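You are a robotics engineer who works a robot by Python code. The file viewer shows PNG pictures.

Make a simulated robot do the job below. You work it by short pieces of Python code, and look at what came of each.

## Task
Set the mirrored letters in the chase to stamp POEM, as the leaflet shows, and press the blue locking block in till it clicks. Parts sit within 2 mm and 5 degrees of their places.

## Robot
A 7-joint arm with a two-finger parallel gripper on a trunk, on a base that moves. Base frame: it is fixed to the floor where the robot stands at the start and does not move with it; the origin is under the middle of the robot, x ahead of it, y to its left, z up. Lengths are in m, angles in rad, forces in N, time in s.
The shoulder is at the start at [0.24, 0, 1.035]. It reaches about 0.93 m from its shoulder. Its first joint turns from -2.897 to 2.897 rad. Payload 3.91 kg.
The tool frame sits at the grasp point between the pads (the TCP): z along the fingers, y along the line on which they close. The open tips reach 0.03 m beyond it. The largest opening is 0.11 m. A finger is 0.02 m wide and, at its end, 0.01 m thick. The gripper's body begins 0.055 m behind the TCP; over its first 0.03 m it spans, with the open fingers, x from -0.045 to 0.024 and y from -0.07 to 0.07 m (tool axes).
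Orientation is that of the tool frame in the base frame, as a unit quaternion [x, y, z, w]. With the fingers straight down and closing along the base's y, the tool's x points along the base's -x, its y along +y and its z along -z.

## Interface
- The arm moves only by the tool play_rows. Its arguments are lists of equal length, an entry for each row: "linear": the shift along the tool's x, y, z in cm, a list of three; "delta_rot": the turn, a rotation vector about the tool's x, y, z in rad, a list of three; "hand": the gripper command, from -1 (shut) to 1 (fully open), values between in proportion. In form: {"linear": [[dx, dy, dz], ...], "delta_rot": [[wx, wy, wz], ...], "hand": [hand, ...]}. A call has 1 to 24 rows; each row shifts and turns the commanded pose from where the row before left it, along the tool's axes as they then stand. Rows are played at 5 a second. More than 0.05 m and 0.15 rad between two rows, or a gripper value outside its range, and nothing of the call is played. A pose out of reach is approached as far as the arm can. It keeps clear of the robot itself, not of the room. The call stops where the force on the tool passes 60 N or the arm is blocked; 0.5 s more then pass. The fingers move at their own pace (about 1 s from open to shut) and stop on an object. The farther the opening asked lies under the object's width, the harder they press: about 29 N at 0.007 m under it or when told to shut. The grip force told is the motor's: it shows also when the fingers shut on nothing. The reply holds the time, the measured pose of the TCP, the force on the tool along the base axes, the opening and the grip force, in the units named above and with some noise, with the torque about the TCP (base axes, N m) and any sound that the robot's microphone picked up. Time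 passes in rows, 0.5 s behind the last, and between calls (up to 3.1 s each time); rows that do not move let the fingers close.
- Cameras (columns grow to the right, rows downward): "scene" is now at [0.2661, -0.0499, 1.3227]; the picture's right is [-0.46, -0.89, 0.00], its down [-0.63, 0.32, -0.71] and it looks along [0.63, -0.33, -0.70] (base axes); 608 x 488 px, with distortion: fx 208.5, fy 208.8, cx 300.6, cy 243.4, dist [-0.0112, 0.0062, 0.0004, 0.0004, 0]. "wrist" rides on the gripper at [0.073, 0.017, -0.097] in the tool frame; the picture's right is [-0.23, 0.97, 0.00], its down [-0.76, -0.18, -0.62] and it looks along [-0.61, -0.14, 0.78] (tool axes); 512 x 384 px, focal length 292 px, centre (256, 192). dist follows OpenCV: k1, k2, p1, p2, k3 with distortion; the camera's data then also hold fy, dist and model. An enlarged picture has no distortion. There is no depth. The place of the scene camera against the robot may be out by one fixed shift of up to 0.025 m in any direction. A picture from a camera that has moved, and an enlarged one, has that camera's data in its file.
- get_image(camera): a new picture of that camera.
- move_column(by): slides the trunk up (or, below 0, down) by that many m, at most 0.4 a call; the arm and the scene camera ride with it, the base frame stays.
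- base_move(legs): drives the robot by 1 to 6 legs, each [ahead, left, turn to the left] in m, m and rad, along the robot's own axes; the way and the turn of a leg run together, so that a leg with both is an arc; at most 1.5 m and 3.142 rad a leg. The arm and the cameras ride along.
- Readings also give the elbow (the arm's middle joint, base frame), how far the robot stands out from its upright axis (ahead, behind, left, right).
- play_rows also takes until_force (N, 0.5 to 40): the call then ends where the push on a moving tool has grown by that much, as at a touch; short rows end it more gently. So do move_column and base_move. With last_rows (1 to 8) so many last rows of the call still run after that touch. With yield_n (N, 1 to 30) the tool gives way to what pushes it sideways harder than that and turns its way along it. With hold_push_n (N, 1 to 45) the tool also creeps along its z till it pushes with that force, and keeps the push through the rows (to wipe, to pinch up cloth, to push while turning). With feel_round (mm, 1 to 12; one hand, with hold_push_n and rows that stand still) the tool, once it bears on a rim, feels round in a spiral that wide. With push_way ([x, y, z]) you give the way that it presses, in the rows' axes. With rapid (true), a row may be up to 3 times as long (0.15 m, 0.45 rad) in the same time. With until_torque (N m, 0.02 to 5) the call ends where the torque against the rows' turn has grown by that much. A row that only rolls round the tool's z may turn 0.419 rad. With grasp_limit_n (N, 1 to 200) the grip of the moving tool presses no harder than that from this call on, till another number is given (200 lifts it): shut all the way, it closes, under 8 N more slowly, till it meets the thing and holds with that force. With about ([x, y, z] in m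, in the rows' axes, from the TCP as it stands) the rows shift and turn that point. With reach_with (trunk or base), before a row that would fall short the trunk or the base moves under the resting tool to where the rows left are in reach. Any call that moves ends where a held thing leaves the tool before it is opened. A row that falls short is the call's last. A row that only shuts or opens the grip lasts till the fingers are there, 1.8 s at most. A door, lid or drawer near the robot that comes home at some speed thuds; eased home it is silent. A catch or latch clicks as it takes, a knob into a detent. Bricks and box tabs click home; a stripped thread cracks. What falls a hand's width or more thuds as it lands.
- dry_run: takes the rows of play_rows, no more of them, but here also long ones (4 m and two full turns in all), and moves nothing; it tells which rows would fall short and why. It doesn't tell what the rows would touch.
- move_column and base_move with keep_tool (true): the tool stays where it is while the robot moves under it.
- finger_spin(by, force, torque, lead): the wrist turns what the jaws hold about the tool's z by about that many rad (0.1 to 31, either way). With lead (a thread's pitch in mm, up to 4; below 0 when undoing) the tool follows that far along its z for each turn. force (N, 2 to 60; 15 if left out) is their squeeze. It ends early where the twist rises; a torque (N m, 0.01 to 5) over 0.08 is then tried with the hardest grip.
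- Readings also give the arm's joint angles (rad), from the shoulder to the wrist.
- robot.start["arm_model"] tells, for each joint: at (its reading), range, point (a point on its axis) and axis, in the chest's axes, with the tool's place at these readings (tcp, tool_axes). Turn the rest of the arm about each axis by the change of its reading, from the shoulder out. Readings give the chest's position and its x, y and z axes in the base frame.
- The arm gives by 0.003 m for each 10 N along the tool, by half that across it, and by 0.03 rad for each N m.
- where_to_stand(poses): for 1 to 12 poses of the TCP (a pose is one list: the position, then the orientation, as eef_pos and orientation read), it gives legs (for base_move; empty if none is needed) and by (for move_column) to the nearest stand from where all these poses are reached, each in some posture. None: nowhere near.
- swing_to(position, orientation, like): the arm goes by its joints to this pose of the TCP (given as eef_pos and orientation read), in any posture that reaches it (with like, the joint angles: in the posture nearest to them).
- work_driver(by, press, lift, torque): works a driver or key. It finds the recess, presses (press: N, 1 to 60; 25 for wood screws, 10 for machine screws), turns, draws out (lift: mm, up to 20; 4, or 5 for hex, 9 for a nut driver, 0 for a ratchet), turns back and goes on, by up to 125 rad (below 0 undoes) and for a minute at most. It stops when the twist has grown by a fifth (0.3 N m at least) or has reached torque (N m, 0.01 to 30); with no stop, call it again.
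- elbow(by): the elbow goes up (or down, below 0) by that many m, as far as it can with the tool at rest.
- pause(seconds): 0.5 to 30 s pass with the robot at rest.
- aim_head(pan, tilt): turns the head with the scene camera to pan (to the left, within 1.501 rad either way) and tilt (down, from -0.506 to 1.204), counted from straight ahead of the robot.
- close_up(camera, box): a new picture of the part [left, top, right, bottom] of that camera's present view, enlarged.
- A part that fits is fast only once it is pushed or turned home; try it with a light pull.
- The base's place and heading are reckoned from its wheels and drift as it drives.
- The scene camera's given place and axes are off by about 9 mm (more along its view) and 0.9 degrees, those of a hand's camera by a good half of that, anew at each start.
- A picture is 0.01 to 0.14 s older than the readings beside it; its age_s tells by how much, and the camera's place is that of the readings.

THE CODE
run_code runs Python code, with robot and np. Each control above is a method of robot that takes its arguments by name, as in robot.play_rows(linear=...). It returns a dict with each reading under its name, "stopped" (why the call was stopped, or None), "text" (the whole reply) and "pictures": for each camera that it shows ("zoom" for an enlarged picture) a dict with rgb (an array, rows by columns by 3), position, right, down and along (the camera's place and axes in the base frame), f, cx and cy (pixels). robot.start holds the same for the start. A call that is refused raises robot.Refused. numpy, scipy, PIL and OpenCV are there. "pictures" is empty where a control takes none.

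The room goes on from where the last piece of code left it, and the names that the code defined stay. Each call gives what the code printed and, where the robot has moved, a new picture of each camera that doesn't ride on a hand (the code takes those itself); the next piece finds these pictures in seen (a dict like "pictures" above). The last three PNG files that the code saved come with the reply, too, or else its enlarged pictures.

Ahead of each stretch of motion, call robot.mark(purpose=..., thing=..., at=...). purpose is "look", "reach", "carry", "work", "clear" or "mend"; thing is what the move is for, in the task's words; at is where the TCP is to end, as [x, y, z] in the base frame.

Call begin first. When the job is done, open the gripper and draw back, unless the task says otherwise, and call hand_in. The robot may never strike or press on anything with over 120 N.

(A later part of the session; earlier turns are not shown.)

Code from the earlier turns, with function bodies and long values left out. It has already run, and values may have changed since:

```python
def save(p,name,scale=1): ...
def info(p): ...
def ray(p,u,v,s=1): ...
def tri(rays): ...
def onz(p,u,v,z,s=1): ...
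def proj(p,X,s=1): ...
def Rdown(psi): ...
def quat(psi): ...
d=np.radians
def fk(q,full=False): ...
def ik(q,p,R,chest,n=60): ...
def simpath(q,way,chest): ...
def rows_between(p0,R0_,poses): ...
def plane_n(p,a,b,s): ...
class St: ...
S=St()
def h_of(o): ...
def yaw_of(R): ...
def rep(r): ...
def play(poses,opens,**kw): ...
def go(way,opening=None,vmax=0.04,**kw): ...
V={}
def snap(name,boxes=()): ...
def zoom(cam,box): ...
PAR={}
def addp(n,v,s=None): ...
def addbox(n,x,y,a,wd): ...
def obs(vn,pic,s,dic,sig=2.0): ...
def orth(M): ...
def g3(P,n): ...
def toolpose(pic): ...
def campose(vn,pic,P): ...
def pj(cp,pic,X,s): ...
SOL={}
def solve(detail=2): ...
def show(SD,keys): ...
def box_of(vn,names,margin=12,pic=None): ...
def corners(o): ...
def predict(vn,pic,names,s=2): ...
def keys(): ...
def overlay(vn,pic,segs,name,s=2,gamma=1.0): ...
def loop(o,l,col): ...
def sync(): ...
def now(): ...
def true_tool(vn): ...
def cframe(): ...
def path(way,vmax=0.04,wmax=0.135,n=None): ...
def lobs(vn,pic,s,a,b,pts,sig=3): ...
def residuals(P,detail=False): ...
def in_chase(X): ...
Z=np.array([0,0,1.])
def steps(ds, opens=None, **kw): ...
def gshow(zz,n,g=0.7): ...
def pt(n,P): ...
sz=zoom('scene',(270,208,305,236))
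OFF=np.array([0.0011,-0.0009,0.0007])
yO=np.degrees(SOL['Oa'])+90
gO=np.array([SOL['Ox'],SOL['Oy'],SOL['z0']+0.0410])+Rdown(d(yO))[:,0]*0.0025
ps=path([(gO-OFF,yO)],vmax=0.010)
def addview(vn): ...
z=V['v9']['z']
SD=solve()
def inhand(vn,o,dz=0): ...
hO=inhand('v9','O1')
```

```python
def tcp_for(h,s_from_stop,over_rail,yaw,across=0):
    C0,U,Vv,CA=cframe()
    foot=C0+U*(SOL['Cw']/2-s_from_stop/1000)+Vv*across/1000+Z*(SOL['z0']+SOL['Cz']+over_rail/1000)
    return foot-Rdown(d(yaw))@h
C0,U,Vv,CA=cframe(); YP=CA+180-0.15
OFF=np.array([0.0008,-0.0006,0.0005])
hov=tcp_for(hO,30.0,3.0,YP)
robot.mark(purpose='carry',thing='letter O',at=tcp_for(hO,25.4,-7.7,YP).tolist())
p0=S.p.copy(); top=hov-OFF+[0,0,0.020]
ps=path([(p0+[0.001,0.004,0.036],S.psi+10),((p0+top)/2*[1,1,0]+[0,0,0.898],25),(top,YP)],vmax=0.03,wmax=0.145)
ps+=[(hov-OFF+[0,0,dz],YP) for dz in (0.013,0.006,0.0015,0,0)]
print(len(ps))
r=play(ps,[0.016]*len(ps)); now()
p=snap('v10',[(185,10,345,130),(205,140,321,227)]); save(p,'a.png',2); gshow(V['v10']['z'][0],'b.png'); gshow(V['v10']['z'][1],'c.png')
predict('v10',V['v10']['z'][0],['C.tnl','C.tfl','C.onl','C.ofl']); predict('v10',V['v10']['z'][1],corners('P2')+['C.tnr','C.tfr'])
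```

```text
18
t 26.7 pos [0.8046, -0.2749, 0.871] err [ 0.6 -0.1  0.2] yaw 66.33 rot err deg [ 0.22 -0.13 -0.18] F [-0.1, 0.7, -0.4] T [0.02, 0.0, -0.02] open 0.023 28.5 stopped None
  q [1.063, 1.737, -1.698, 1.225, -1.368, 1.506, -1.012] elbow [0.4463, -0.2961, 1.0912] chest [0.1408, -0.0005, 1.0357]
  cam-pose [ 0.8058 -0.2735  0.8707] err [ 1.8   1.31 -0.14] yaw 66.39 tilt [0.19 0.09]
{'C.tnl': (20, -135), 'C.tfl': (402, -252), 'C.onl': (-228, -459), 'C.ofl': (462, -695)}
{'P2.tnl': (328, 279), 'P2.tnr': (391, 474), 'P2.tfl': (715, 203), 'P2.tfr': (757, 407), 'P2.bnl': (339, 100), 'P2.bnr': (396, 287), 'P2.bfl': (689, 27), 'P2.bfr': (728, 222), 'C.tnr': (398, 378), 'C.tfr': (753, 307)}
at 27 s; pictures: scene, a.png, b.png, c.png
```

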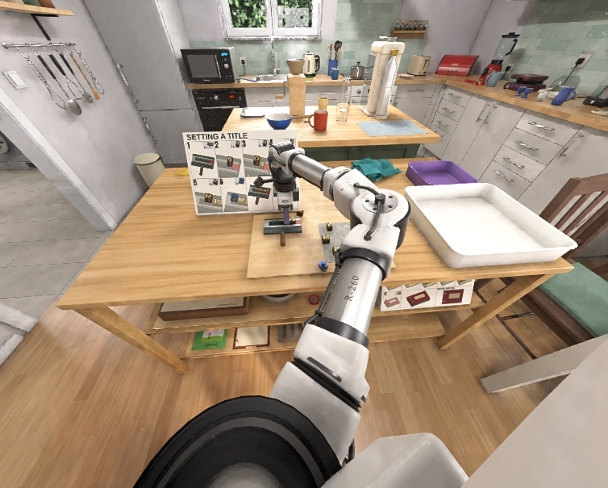

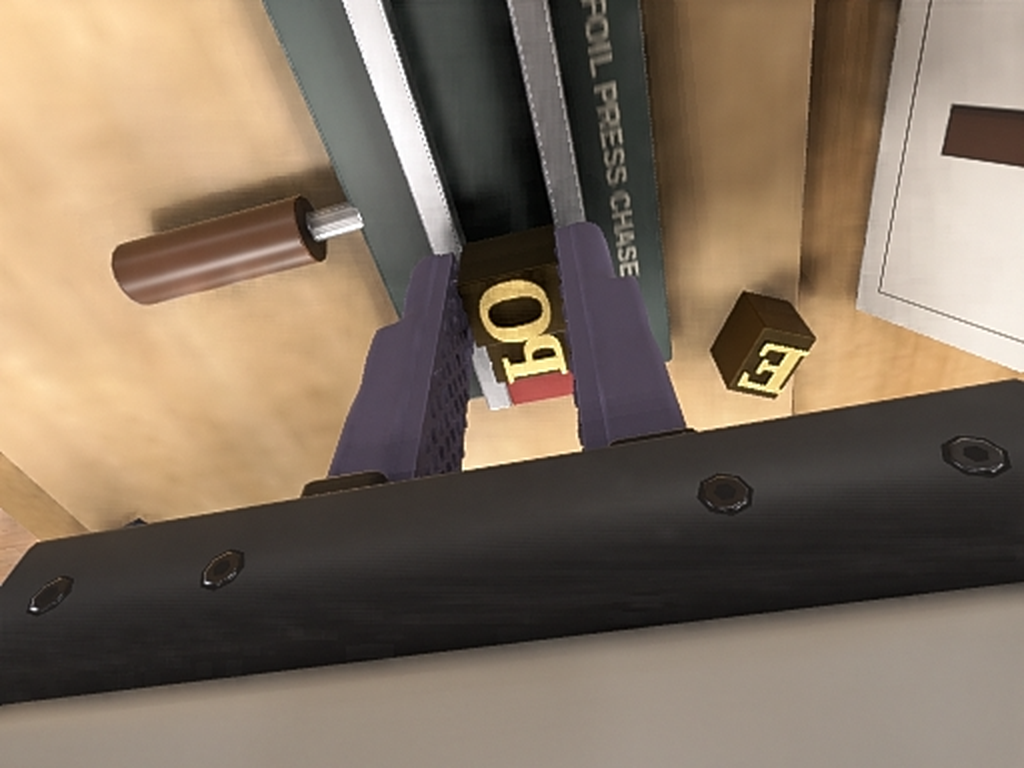

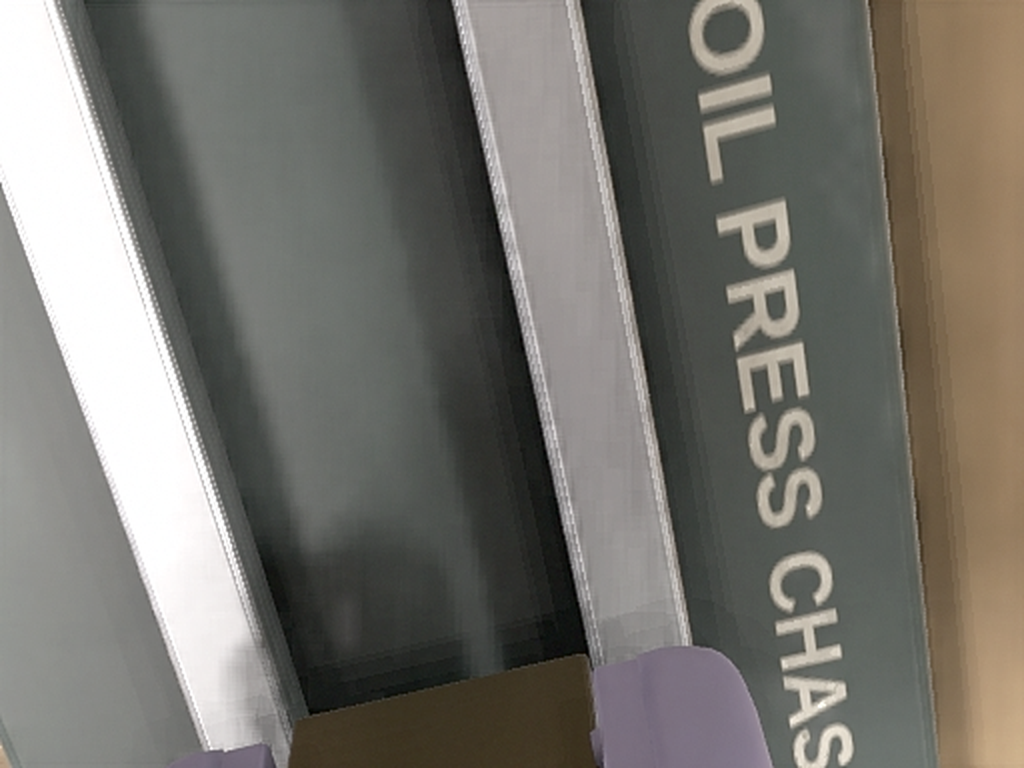

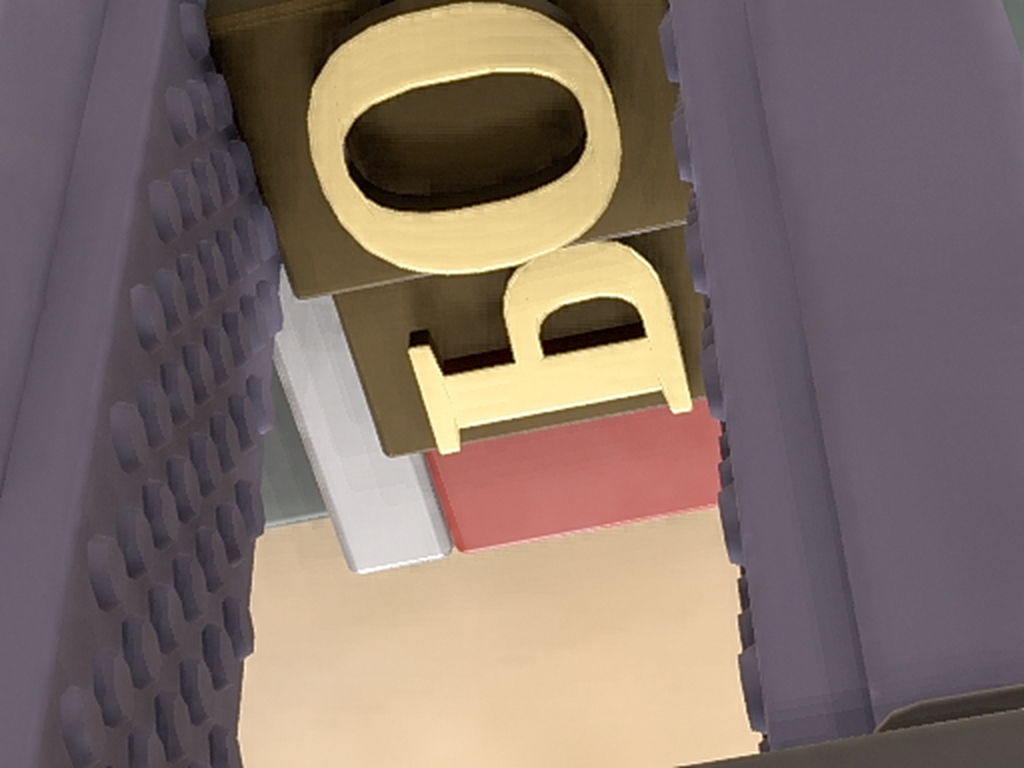

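```python
z=V['v10']['z']
lobs('v10',z[0],2,'C.tfl','C.tfr',[(451,0),(592,664)])
lobs('v10',z[0],2,'C.ofl','C.ofr',[(581,0),(693,645)])
lobs('v10',z[0],2,'C.onl','C.onr',[(0,188),(205,751)])
lobs('v10',z[0],2,'C.bnl','C.bnr',[(88,0),(309,712)],4)
obs('v10',z[1],2,{'P2.tnr':(386,457),'C.onr':(355,576)},3)
lobs('v10',z[1],2,'C.onr','C.ofr',[(470,553),(715,505)])
lobs('v10',z[1],2,'P2.tnr','P2.tfr',[(470,440),(706,397)])
SD=solve(); show(SD,[k for k in keys() if k[0] in 'Cz' or k[:2]=='P2']); show(SD,[n for n in PAR if n[:3] in('v10',)])
hO=inhand('v9','O1')
def where(vn,h):
    tp,Rt=true_tool(vn); w_=in_chase(tp+Rt@h); print('foot: from stop, across, over rail',w_,'yaw rel %.2f'%((yaw_of(Rt)-np.degrees(SOL['Ca'])+90)%180-90),'true-cmd',(tp-S.p)*1000); return w_
where('v10',hO); print('P2',in_chase([SOL['P2x'],SOL['P2y'],0]))
tp,Rt=true_tool('v10'); cp=campose('v10',z[0],SOL)
for sy in(-1,1): print(pj(cp,z[0],tp+Rt@(hO+[SOL['Od']/2,sy*SOL['D']/2,0]),2))
```

```text
v0 B.knob [6.5 2.5]
v0 R.tnl [-5.5 -0.5]
v1 pt.matfl [0.4 4.1]
s1 M.tnl [ 6.9 -1. ]
rms 0.5514524972302682
z0 807.74±0.71; zm 0.98±0.19; Cx 811.47±0.26; Cy -259.79±0.27; Ca -113.32±0.11; Cw 98.87±0.29; Cd 24.52±0.10; Cz 20.31±0.26; Cf 12.56±0.35; Crw 8.00±0.06; Cel 17.63±0.26; Cer 17.27±0.14; P2x 795.55±0.26; P2y -296.10±0.27; P2a -113.85±0.44; P2w 15.54±0.13; P2z -0.85±0.34
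v10r0 0.00±0.10; v10t0 -0.42±0.34; v10r1 -0.01±0.10; v10t1 -0.69±0.40; v10r2 -0.08±0.09; v10t2 0.26±0.42
in hand [-2.4102  0.033  40.3013] 0.181680768228631 true-cmd [ -14.5314 -108.1933  -22.7616]
foot: from stop, across, over rail [31.53  0.22  2.56] yaw rel -0.38 true-cmd [1.3828 0.6246 0.1191]
P2 [   9.79   -0.25 -828.05]
[296.3313 718.9008]
[587.4742 653.4163]
at 27 s; pictures: none, as the robot has not moved
```

```python
r=steps([(0.6,-0.2,-1.0),(0.4,0,-1.0),(0,0,-1),(0,0,-1.2),(0.3,0,-1.8),(0.8,0,-1.8),(1.0,0,-1.2),(1.0,0,-0.5),(0.5,0,0),(0,0,0)],until_force=3); now()
p=snap('v11',[(185,10,345,130),(205,140,321,227)]); gshow(V['v11']['z'][0],'a.png'); gshow(V['v11']['z'][1],'b.png')
sz=zoom('scene',(270,208,305,236)); gshow(sz,'c.png')
```

```text
t 28.9 pos [0.804, -0.2798, 0.8609] err [ 2.  -0.9 -0.4] yaw 66.33 rot err deg [ 0.22 -0.13 -0.18] F [0.0, -0.2, -0.7] T [0.02, 0.02, -0.02] open 0.023 28.3 stopped None
  q [1.072, 1.724, -1.707, 1.229, -1.377, 1.494, -1.018] elbow [0.4421, -0.2965, 1.085] chest [0.1409, -0.0005, 1.0357]
  cam-pose [ 0.8021 -0.2775  0.8608] err [ 0.09  1.47 -0.51] yaw 66.29 tilt [0.12 0.11]
at 29 s; pictures: scene, a.png, b.png, c.png
```

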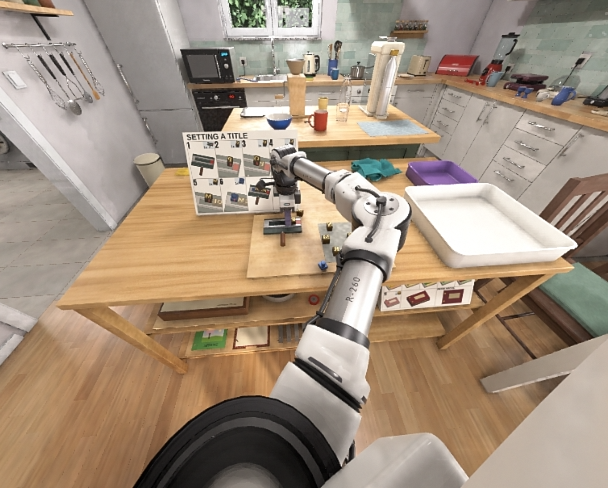

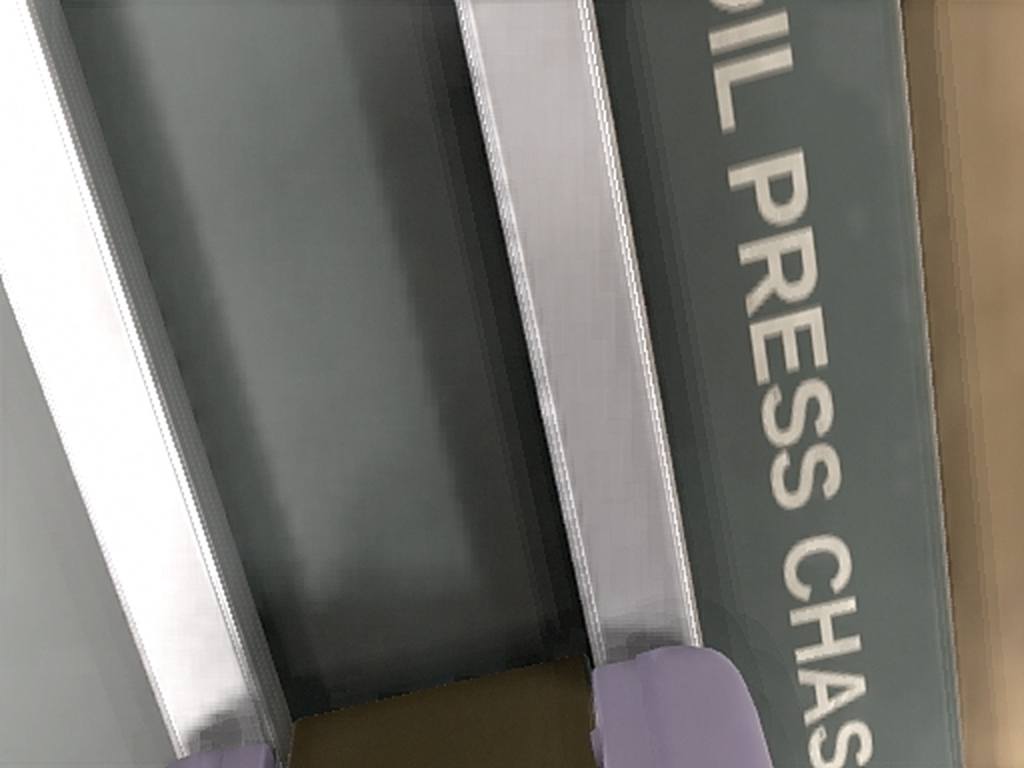

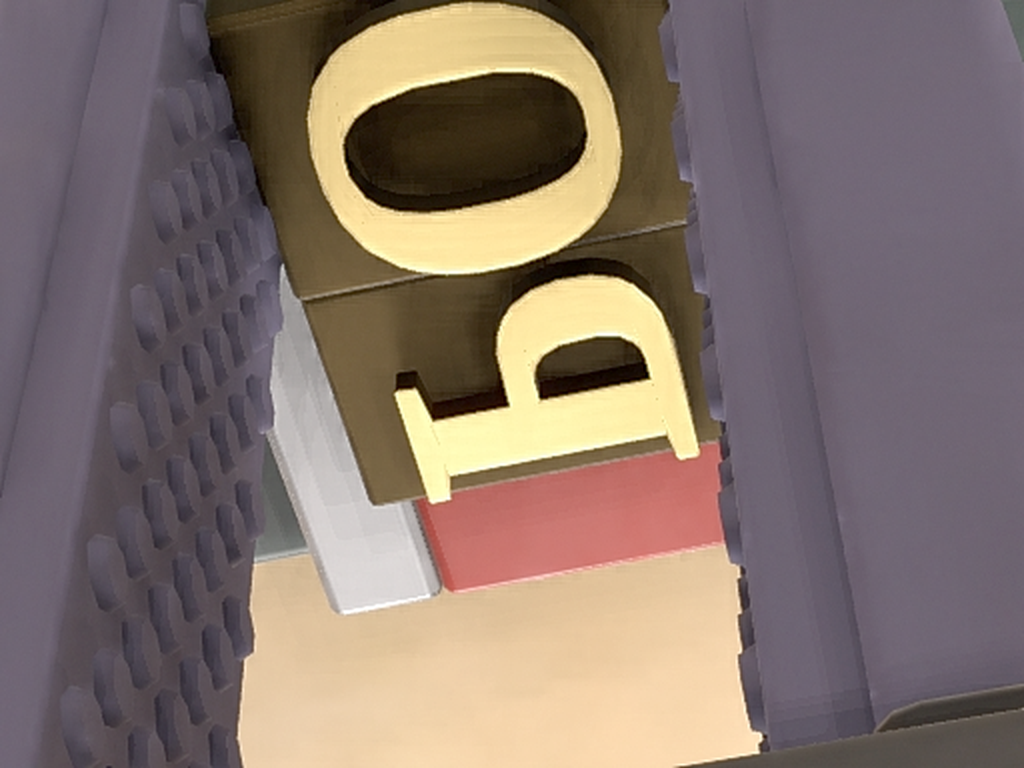

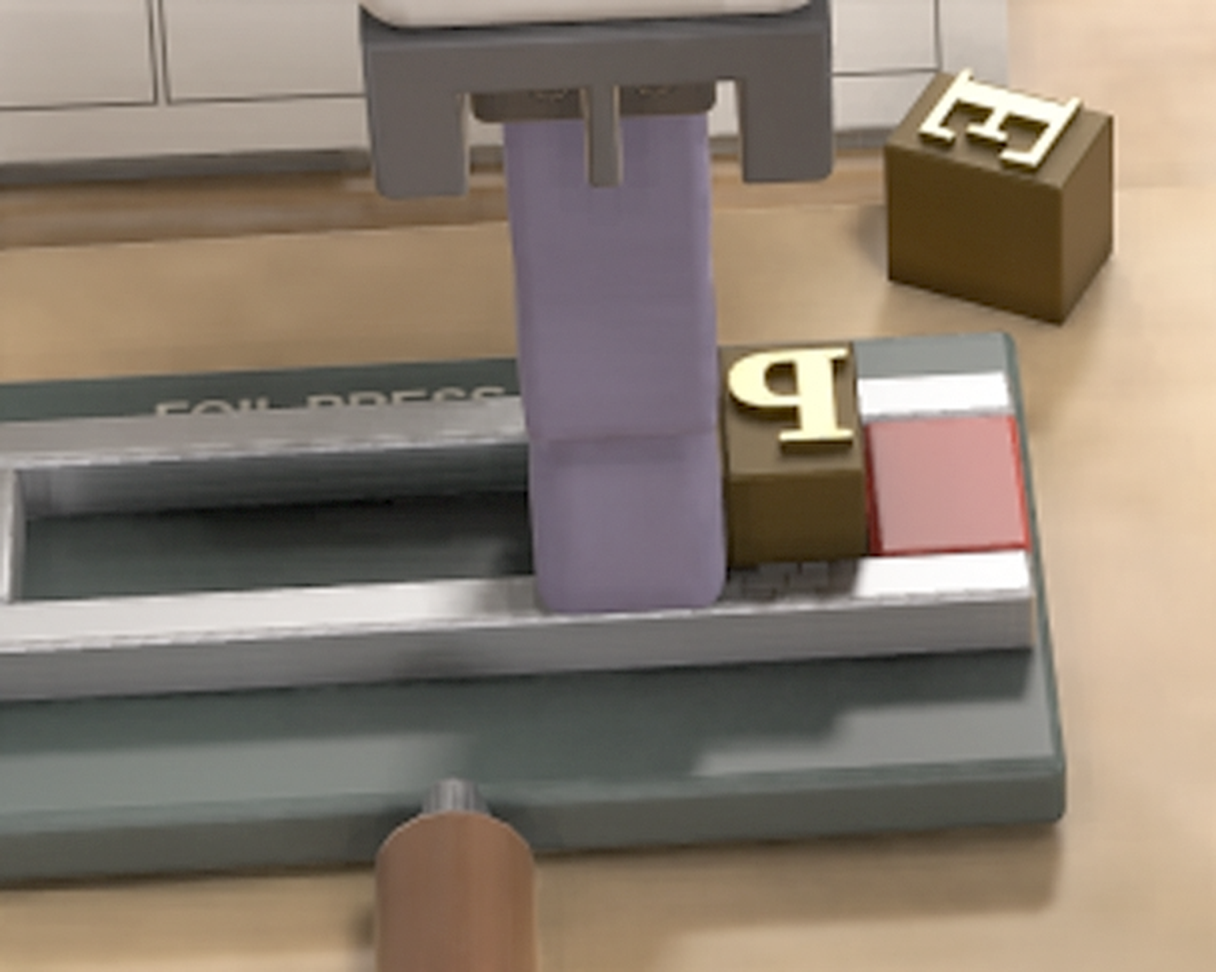

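```python
z=V['v11']['z']
lobs('v11',z[0],2,'C.tfl','C.tfr',[(455,0),(594,664)])
lobs('v11',z[0],2,'C.ofl','C.ofr',[(594,0),(703,645)])
lobs('v11',z[0],2,'C.onl','C.onr',[(0,278),(176,757)])
lobs('v11',z[0],2,'C.bnl','C.bnr',[(60,0),(295,720)],4)
obs('v11',z[1],2,{'C.onr':(337,617)},3)
lobs('v11',z[1],2,'C.onr','C.ofr',[(460,592),(720,544)])
addbox('Pb2',0.795,-0.297,-113.3,0.0155); PAR['Pb2w']=[0.01554,0.0001]; addp('Pb2z',-0.0008,0.0002)
obs('v11',z[1],2,{'Pb2.tnr':(373,506)},3)
lobs('v11',z[1],2,'Pb2.tnr','Pb2.tfr',[(455,490),(716,441)])
SD=solve(3); show(SD,[n for n in PAR if n[:3] in('v11',)])
where('v11',hO); print('P',in_chase([SOL['Pb2x'],SOL['Pb2y'],0]),np.degrees(SOL['Pb2a']))
```

```text
v0 B.knob [6.5 2.5]
s1 M.tnl [ 6.9 -1. ]
rms 0.5461515635983554
v11r0 -0.01±0.10; v11t0 0.94±0.31; v11r1 0.00±0.10; v11t1 -1.10±0.38; v11r2 -0.04±0.09; v11t2 0.09±0.40
foot: from stop, across, over rail [26.56 -0.26 -7.5 ] yaw rel -0.45 true-cmd [ 1.0318  0.3739 -0.4187]
P [   9.19   -0.36 -828.07] -113.49095069051523
at 29 s; pictures: none, as the robot has not moved
```

```python
r=steps([(0.35,0.1,0),(0.3,0,-0.2),(0,0,-0.3),(0,0,0),(0,0,0)],until_force=2.5); now()
p=snap('v12',[(185,10,345,130),(205,140,321,227)]); gshow(V['v12']['z'][1],'b.png')
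sz=zoom('scene',(270,208,305,236)); gshow(sz,'c.png')
```

```text
t 30.1 pos [0.8018, -0.2806, 0.8617] err [-0.  -1.   0.9] yaw 66.33 rot err deg [ 0.22 -0.13 -0.18] F [0.4, 1.0, -0.5] T [0.0, 0.0, -0.02] open 0.023 28.7 stopped None
  q [1.072, 1.724, -1.705, 1.229, -1.377, 1.494, -1.019] elbow [0.4422, -0.2941, 1.0855] chest [0.1409, -0.0005, 1.0357]
  cam-pose [ 0.803  -0.2799  0.861 ] err [ 1.17 -0.35  0.24] yaw 66.38 tilt [0.13 0.06]
at 30 s; pictures: scene, b.png, c.png
```

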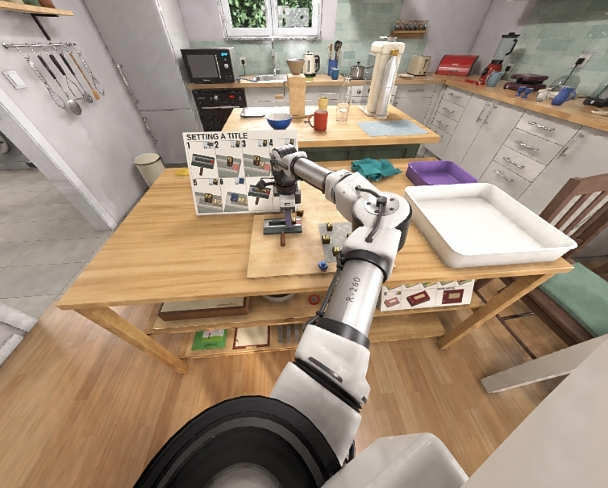

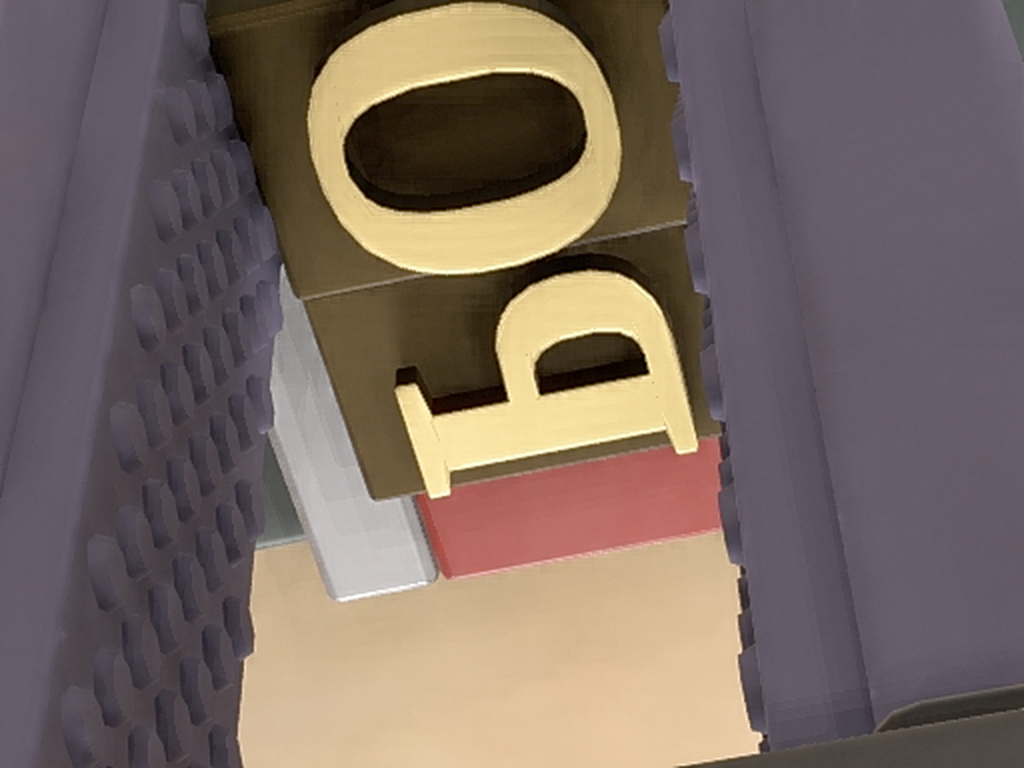

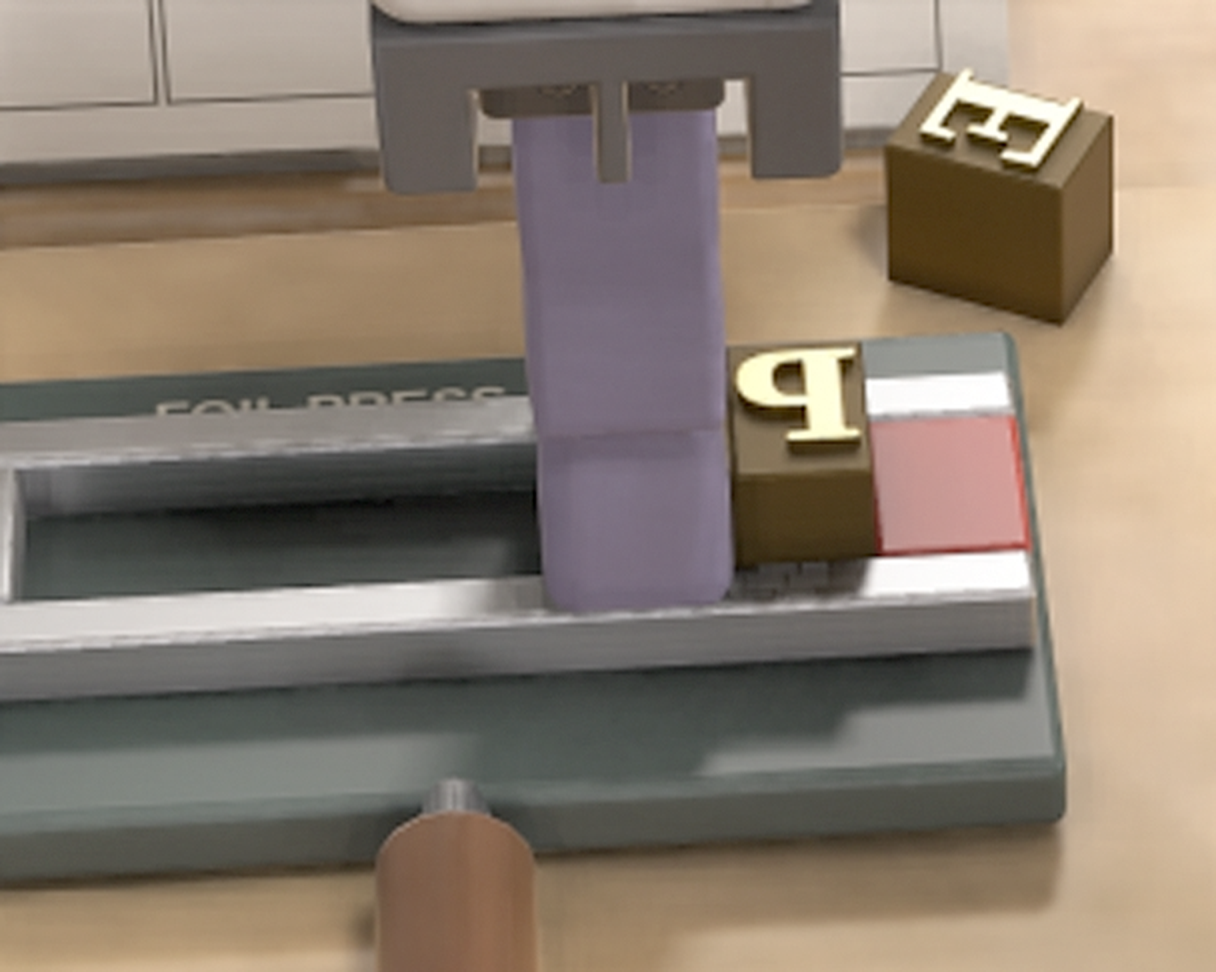

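```python
def back(vn,pic,u,v,zz,s=2):
    t,Rc,f=campose(vn,pic,SOL); dd=Rc@np.array([(u/s-pic['cx'])/f,(v/s-pic['cy'])/f,1]); return t+dd*(zz-t[2])/dd[2]
print('leaflet foot',[in_chase(back('v4',V['v4']['full'],*uv,SOL['z0']-0.006)) for uv in((143,166),(335,455))],'E',in_chase([SOL['Ex'],SOL['Ey'],SOL['z0']]))
r=steps([(0,0,-0.5),(0,0,-0.5)],until_force=3); 
robot.mark(purpose='clear',thing='letter O',at=(S.p+[0,0,0.025]).tolist())
r=steps([(0,0,0),(0,0,4),(0,0,10),(0,0,11)],opens=[0.034,0.034,0.034,0.036]); now()
p=snap('v13',[(200,70,330,168)]); gshow(V['v13']['z'][0],'a.png')
OFF=np.array([0.0008,-0.0003,0.0003])
yE=np.degrees(SOL['Ea'])+270
gE=np.array([SOL['Ex'],SOL['Ey'],SOL['z0']+0.0410])+Rdown(d(yE))[:,0]*0.0033
robot.mark(purpose='reach',thing='letter E',at=gE.tolist())
ps=path([((S.p+gE)/2*[1,1,0]+[0,0,0.892],98),(gE-OFF+[0,0,0.026],yE)],vmax=0.03); ps+=[ps[-1]]
r=play(ps,[0.040]*len(ps)); now()
p=snap('v14'); V['v14']['z']=[zoom('wrist',box_of('v14',corners('E')))]; gshow(V['v14']['z'][0],'b.png'); save(p,'c.png',2); predict('v14',V['v14']['z'][0],corners('E'))
```

```text
leaflet foot [array([-23.55, 101.29, -26.31]), array([ 99.56,  96.57, -26.31])] E [-19.89  66.34 -20.31]
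t 31.2 pos [0.8038, -0.28, 0.8601] err [ 2.  -0.4  0.3] yaw 66.33 rot err deg [ 0.22 -0.13 -0.18] F [-0.7, 0.7, -0.7] T [0.0, 0.01, 0.03] open 0.023 28.5 stopped stopped in row 2: the force on the tool changed by as much as was asked; the commanded pose now lies on the row's line, as far along as the tool got
  q [1.07, 1.723, -1.707, 1.225, -1.379, 1.494, -1.021] elbow [0.4447, -0.2946, 1.0871] chest [0.1408, -0.0005, 1.0357]
t 33.1 pos [0.8019, -0.2798, 0.8861] err [ 0.1 -0.2  1.3] yaw 66.33 rot err deg [ 0.13 -0.19 -0.18] F [0.1, 0.0, 0.6] T [-0.05, -0.03, -0.01] open 0.0364 0.1 stopped None
  q [1.072, 1.756, -1.684, 1.223, -1.356, 1.525, -1.023] elbow [0.4401, -0.2968, 1.0953] chest [0.1408, -0.0005, 1.0357]
  cam-pose [ 0.803  -0.2792  0.8855] err [1.15 0.38 0.73] yaw 66.28 tilt [0.3  0.03]
t 35.8 pos [0.8428, -0.347, 0.8757] err [ 0.7 -0.1  1.2] yaw 129.23 rot err deg [0.   0.   0.08] F [-0.6, 0.3, -0.4] T [0.0, 0.01, 0.0] open 0.0404 0.0 stopped None
  q [0.885, 1.677, -1.672, 0.73, -1.426, 1.583, -2.416] elbow [0.4954, -0.2562, 1.0723] chest [0.1409, -0.0005, 1.0356]
  cam-pose [ 0.8428 -0.3467  0.8746] err [0.67 0.12 0.1 ] yaw 129.08 tilt [ 0.05 -0.12]
{'E.tnl': (712, 279), 'E.tnr': (264, 380), 'E.tfl': (770, 561), 'E.tfr': (348, 650), 'E.bnl': (692, 125), 'E.bnr': (287, 220), 'E.bfl': (745, 389), 'E.bfr': (362, 474)}
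at 36 s; pictures: scene, a.png, b.png, c.png
```

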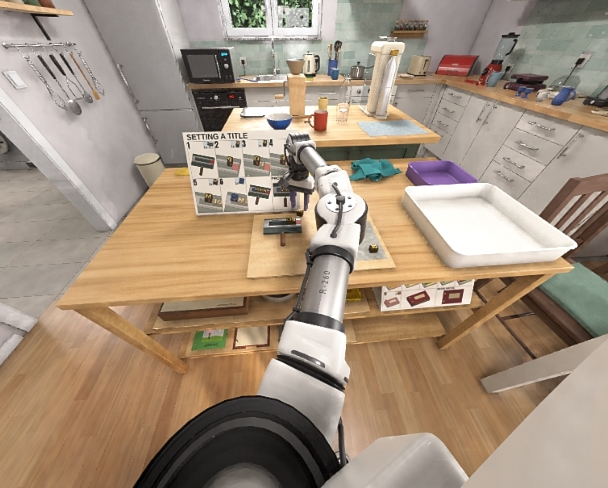

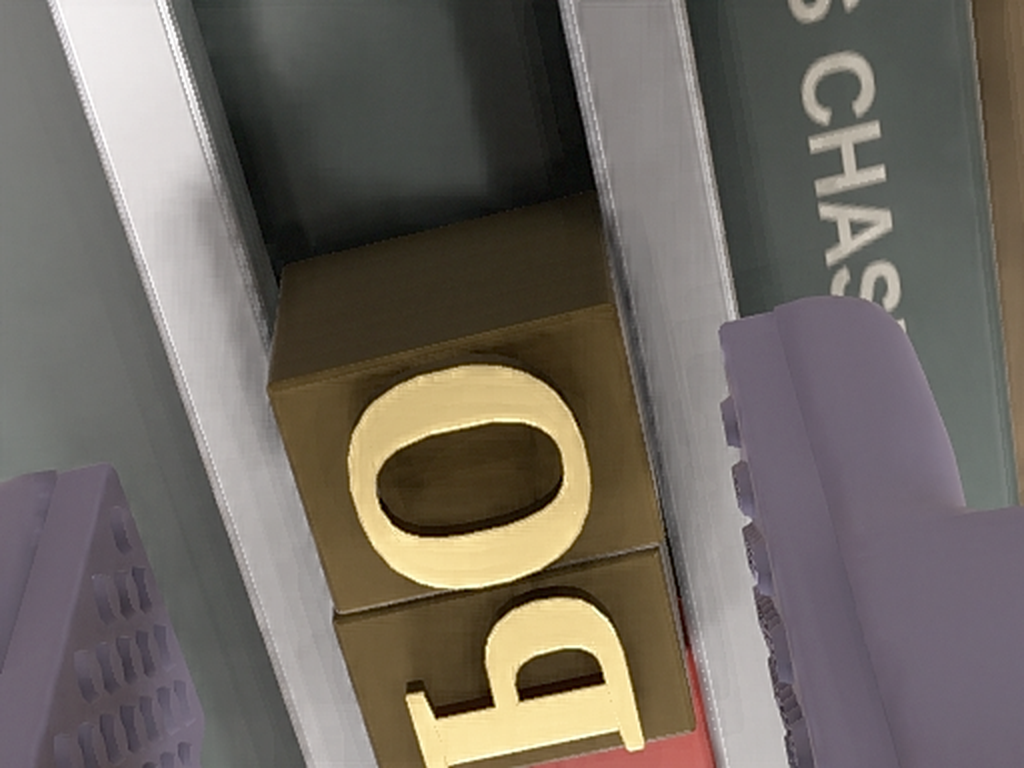

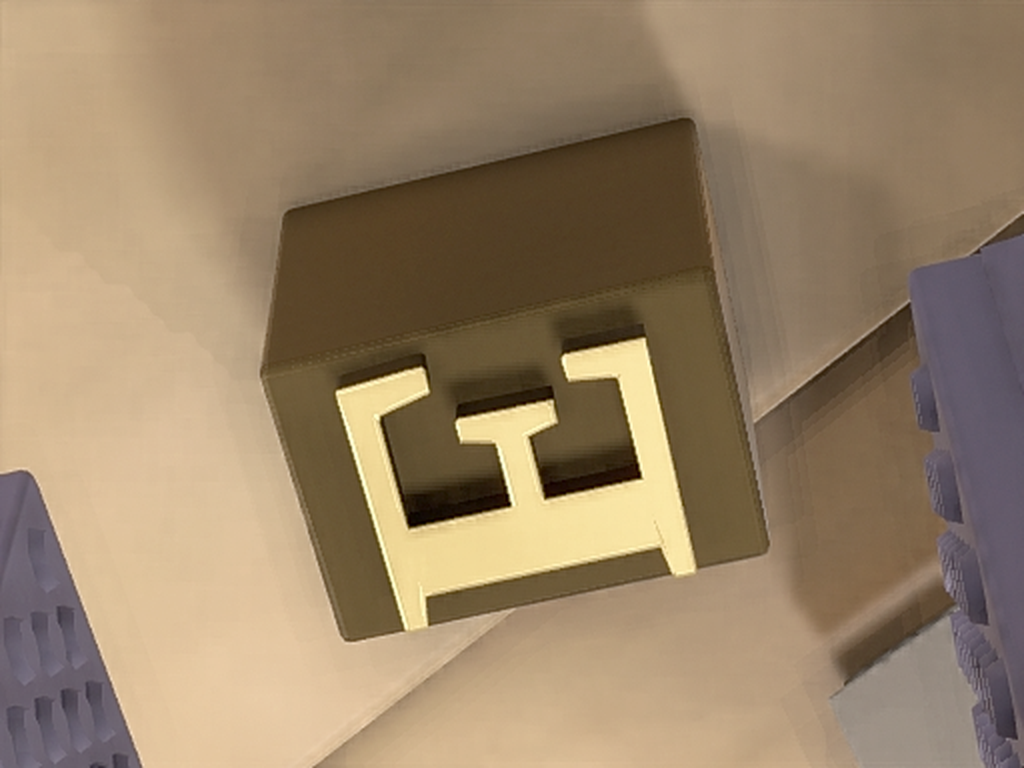

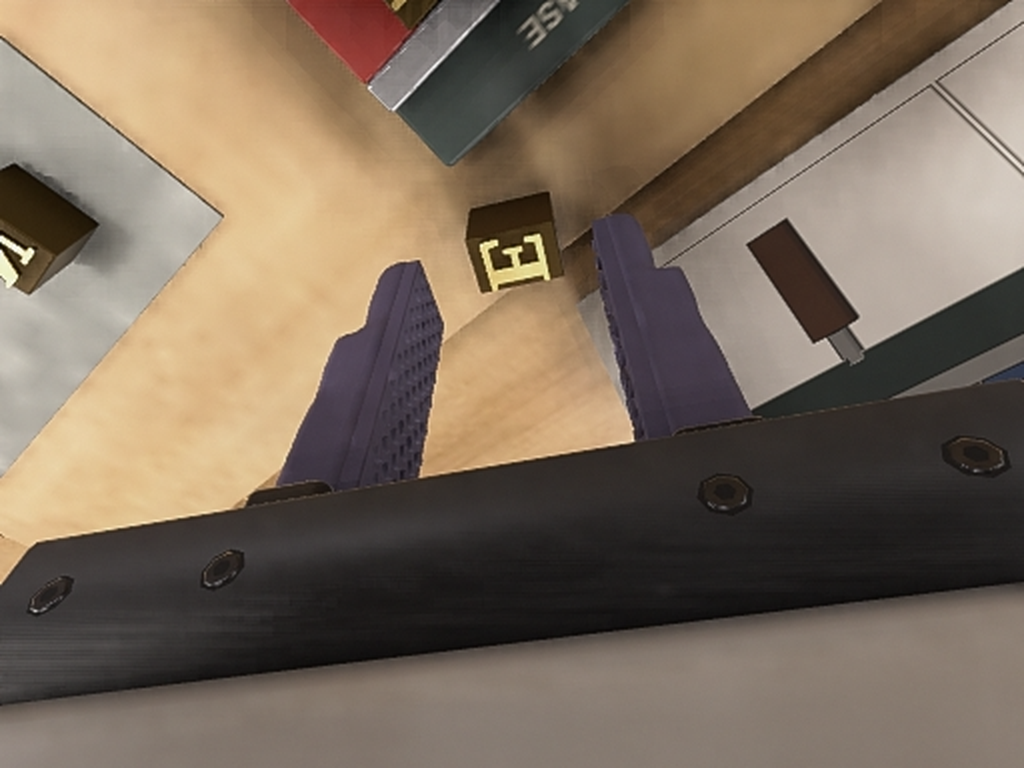

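```python
obs('v14',V['v14']['z'][0],2,{'E.tnl':(712,268),'E.tnr':(260,374),'E.tfl':(769,552),'E.tfr':(342,643),'E.bnl':(693,116),'E.bnr':(284,212)},3)
z=V['v13']['z'][0]
addbox('O2',0.801,-0.283,-113.3,0.01775); PAR['O2w']=[0.01775,0.00015]; addp('O2z',-0.0008,0.0003)
obs('v13',z,2,{'O2.tnl':(269,387),'O2.tfl':(613,305),'O2.tnr':(337,615),'O2.tfr':(666,542),'O2.bnl':(284,266)},3)
lobs('v13',z,2,'C.tfl','C.tfr',[(557,0),(598,195),(714,767)])
lobs('v13',z,2,'C.ofl','C.ofr',[(686,0),(739,316)])
lobs('v13',z,2,'C.onl','C.onr',[(46,0),(301,767)])
SD=solve(3); show(SD,[k for k in keys() if k[0] in 'E' or k[:2]=='O2']); print('O',in_chase([SOL['O2x'],SOL['O2y'],0]))
tp,Rt=true_tool('v14'); print('true-cmd',(tp-S.p)*1000)
yE=np.degrees(SOL['Ea'])+270
gE=np.array([SOL['Ex'],SOL['Ey'],SOL['z0']+0.0410])+Rdown(d(yE))[:,0]*0.0033
OFF=tp-S.p-[0.0002,0.0002,0.0003]
robot.mark(purpose='reach',thing='letter E',at=gE.tolist())
ps=path([(gE-OFF,yE)],vmax=0.010)
r=play(ps+[ps[-1]]*3,[0.040]*(len(ps)-1)+[0.036]+[0.016]*3); now()
p=snap('v15',[(200,90,320,180)]); gshow(V['v15']['z'][0],'a.png'); predict('v15',V['v15']['z'][0],corners('E'))
```

```text
v0 B.knob [6.5 2.5]
s1 M.tnl [ 6.9 -1. ]
rms 0.5439223064835945
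Ex 844.96±0.29; Ey -349.69±0.27; Ea -140.85±0.19; Ew 23.64±0.10; Ed 16.36±0.09; O2x 802.04±0.37; O2y -282.51±0.64; O2a -113.16±0.42; O2w 17.78±0.13; O2z -0.78±0.29
O [  24.83    0.33 -828.08]
true-cmd [ 0.9275 -0.1499  0.2938]
t 37.9 pos [0.8424, -0.347, 0.8501] err [ 0.3 -0.2  1.3] yaw 129.23 rot err deg [-0.1   0.05  0.08] F [0.8, -1.0, 0.3] T [-0.02, -0.01, 0.01] open 0.0232 28.8 stopped None
  q [0.894, 1.644, -1.684, 0.75, -1.44, 1.548, -2.403] elbow [0.4931, -0.26, 1.0585] chest [0.1408, -0.0005, 1.0357]
  cam-pose [ 0.8427 -0.3465  0.8483] err [ 0.55  0.29 -0.47] yaw 129.16 tilt [ 0.02 -0.18]
{'E.tnl': (680, 390), 'E.tnr': (247, 482), 'E.tfl': (733, 644), 'E.tfr': (329, 724), 'E.bnl': (658, 221), 'E.bnr': (273, 306), 'E.bfl': (707, 459), 'E.bfr': (345, 534)}
at 38 s; pictures: scene, a.png
```

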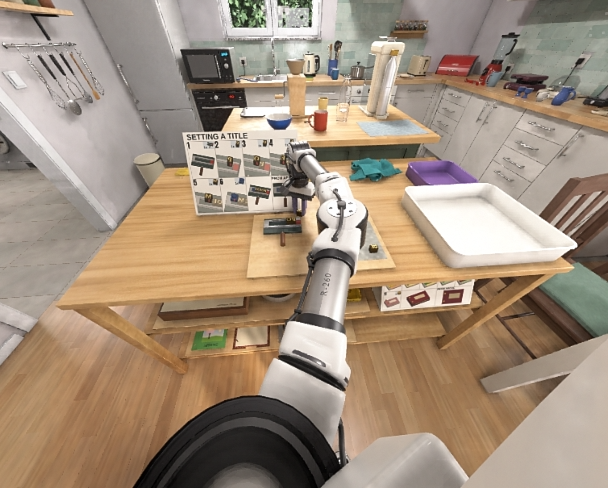

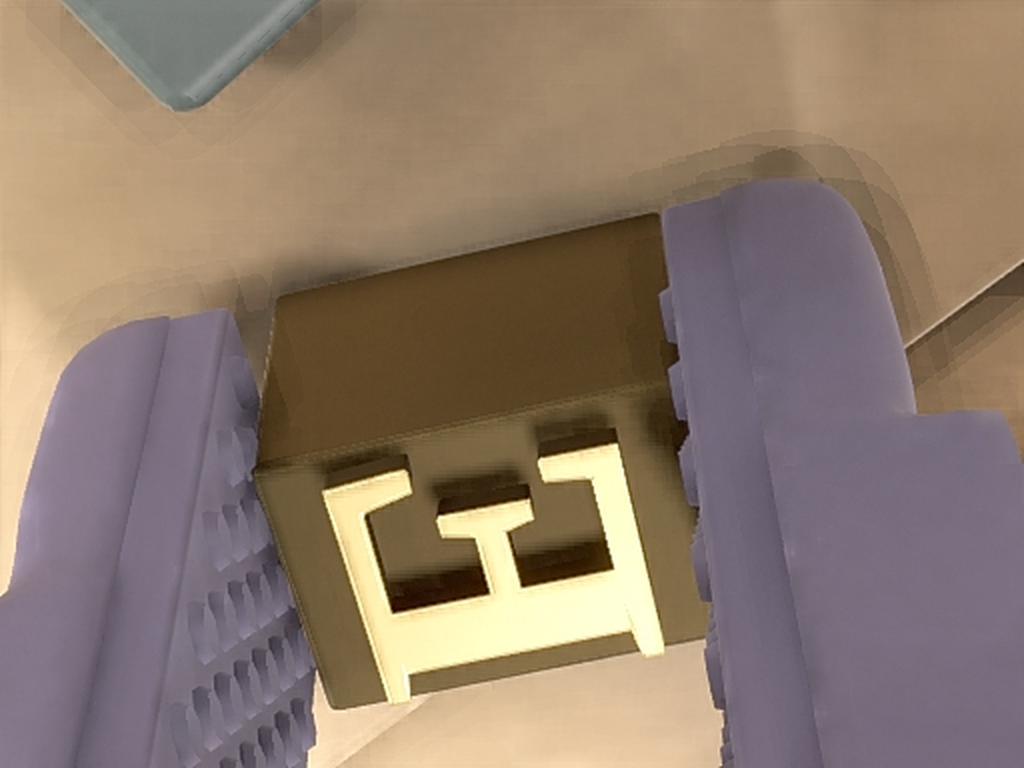

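```python
addbox('E1',SOL['Ex'],SOL['Ey'],-140.85,.0237); PAR['E1w']=[SOL['Ew'],0.00015]; addp('E1d',SOL['Ed'],0.00015)
z=V['v15']['z'][0]
obs('v15',z,2,{'E1.tnr':(253,470),'E1.tfr':(333,712),'E1.bnl':(662,210),'E1.bnr':(277,296)},3)
lobs('v15',z,2,'E1.tnl','E1.tnr',[(650,382)],4); lobs('v15',z,2,'E1.tfl','E1.tfr',[(704,639)],3)
SD=solve(3); hE=inhand('v15','E1')
YP=cframe()[3]+180+0.1
OFF=np.array([0.0011,0.0002,0.0003])
hov=tcp_for(hE,46.5,3.0,YP)
robot.mark(purpose='carry',thing='letter E',at=tcp_for(hE,42.7,-8,YP).tolist())
p0=S.p.copy(); top=hov-OFF+[0,0,0.020]
ps=path([(p0+[-0.004,0.003,0.036],S.psi-8),((p0+top)/2*[1,1,0]+[-0.002,0.002,0.898],96),(top,YP)],vmax=0.03,wmax=0.145)
ps+=[(hov-OFF+[0,0,dz],YP) for dz in (0.013,0.006,0.0015,0,0)]
print(len(ps))
r=play(ps,[0.016]*len(ps)); now()
p=snap('v16',[(185,10,345,130),(205,150,321,237)]); gshow(V['v16']['z'][0],'b.png'); gshow(V['v16']['z'][1],'c.png')
predict('v16',V['v16']['z'][0],['C.tnl','C.tfl']); predict('v16',V['v16']['z'][1],corners('O2')+['C.onr'])
```

```text
v0 B.knob [6.5 2.5]
s1 M.tnl [ 6.9 -1. ]
rms 0.5400317825707025
in hand [-3.568   0.0966 41.347 ] 0.06725917619155553 true-cmd [0.4035 0.037  0.3509]
15
t 41.0 pos [0.8122, -0.2596, 0.8721] err [ 1.7 -0.2 -0. ] yaw 66.84 rot err deg [ 0.13 -0.19  0.06] F [-0.1, -0.4, -0.5] T [0.0, 0.01, -0.02] open 0.0232 28.8 stopped None
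  q [1.04, 1.735, -1.689, 1.232, -1.375, 1.51, -0.99] elbow [0.4509, -0.2882, 1.0897] chest [0.1409, -0.0005, 1.0356]
  cam-pose [ 0.8129 -0.259   0.8726] err [2.36 0.33 0.45] yaw 66.80 tilt [0.27 0.01]
{'C.tnl': (105, 144), 'C.tfl': (455, 48)}
{'O2.tnl': (318, 169), 'O2.tnr': (391, 390), 'O2.tfl': (701, 92), 'O2.tfr': (750, 322), 'O2.bnl': (330, -6), 'O2.bnr': (395, 205), 'O2.bfl': (676, -80), 'O2.bfr': (722, 140), 'C.onr': (388, 634)}
at 41 s; pictures: scene, b.png, c.png
```

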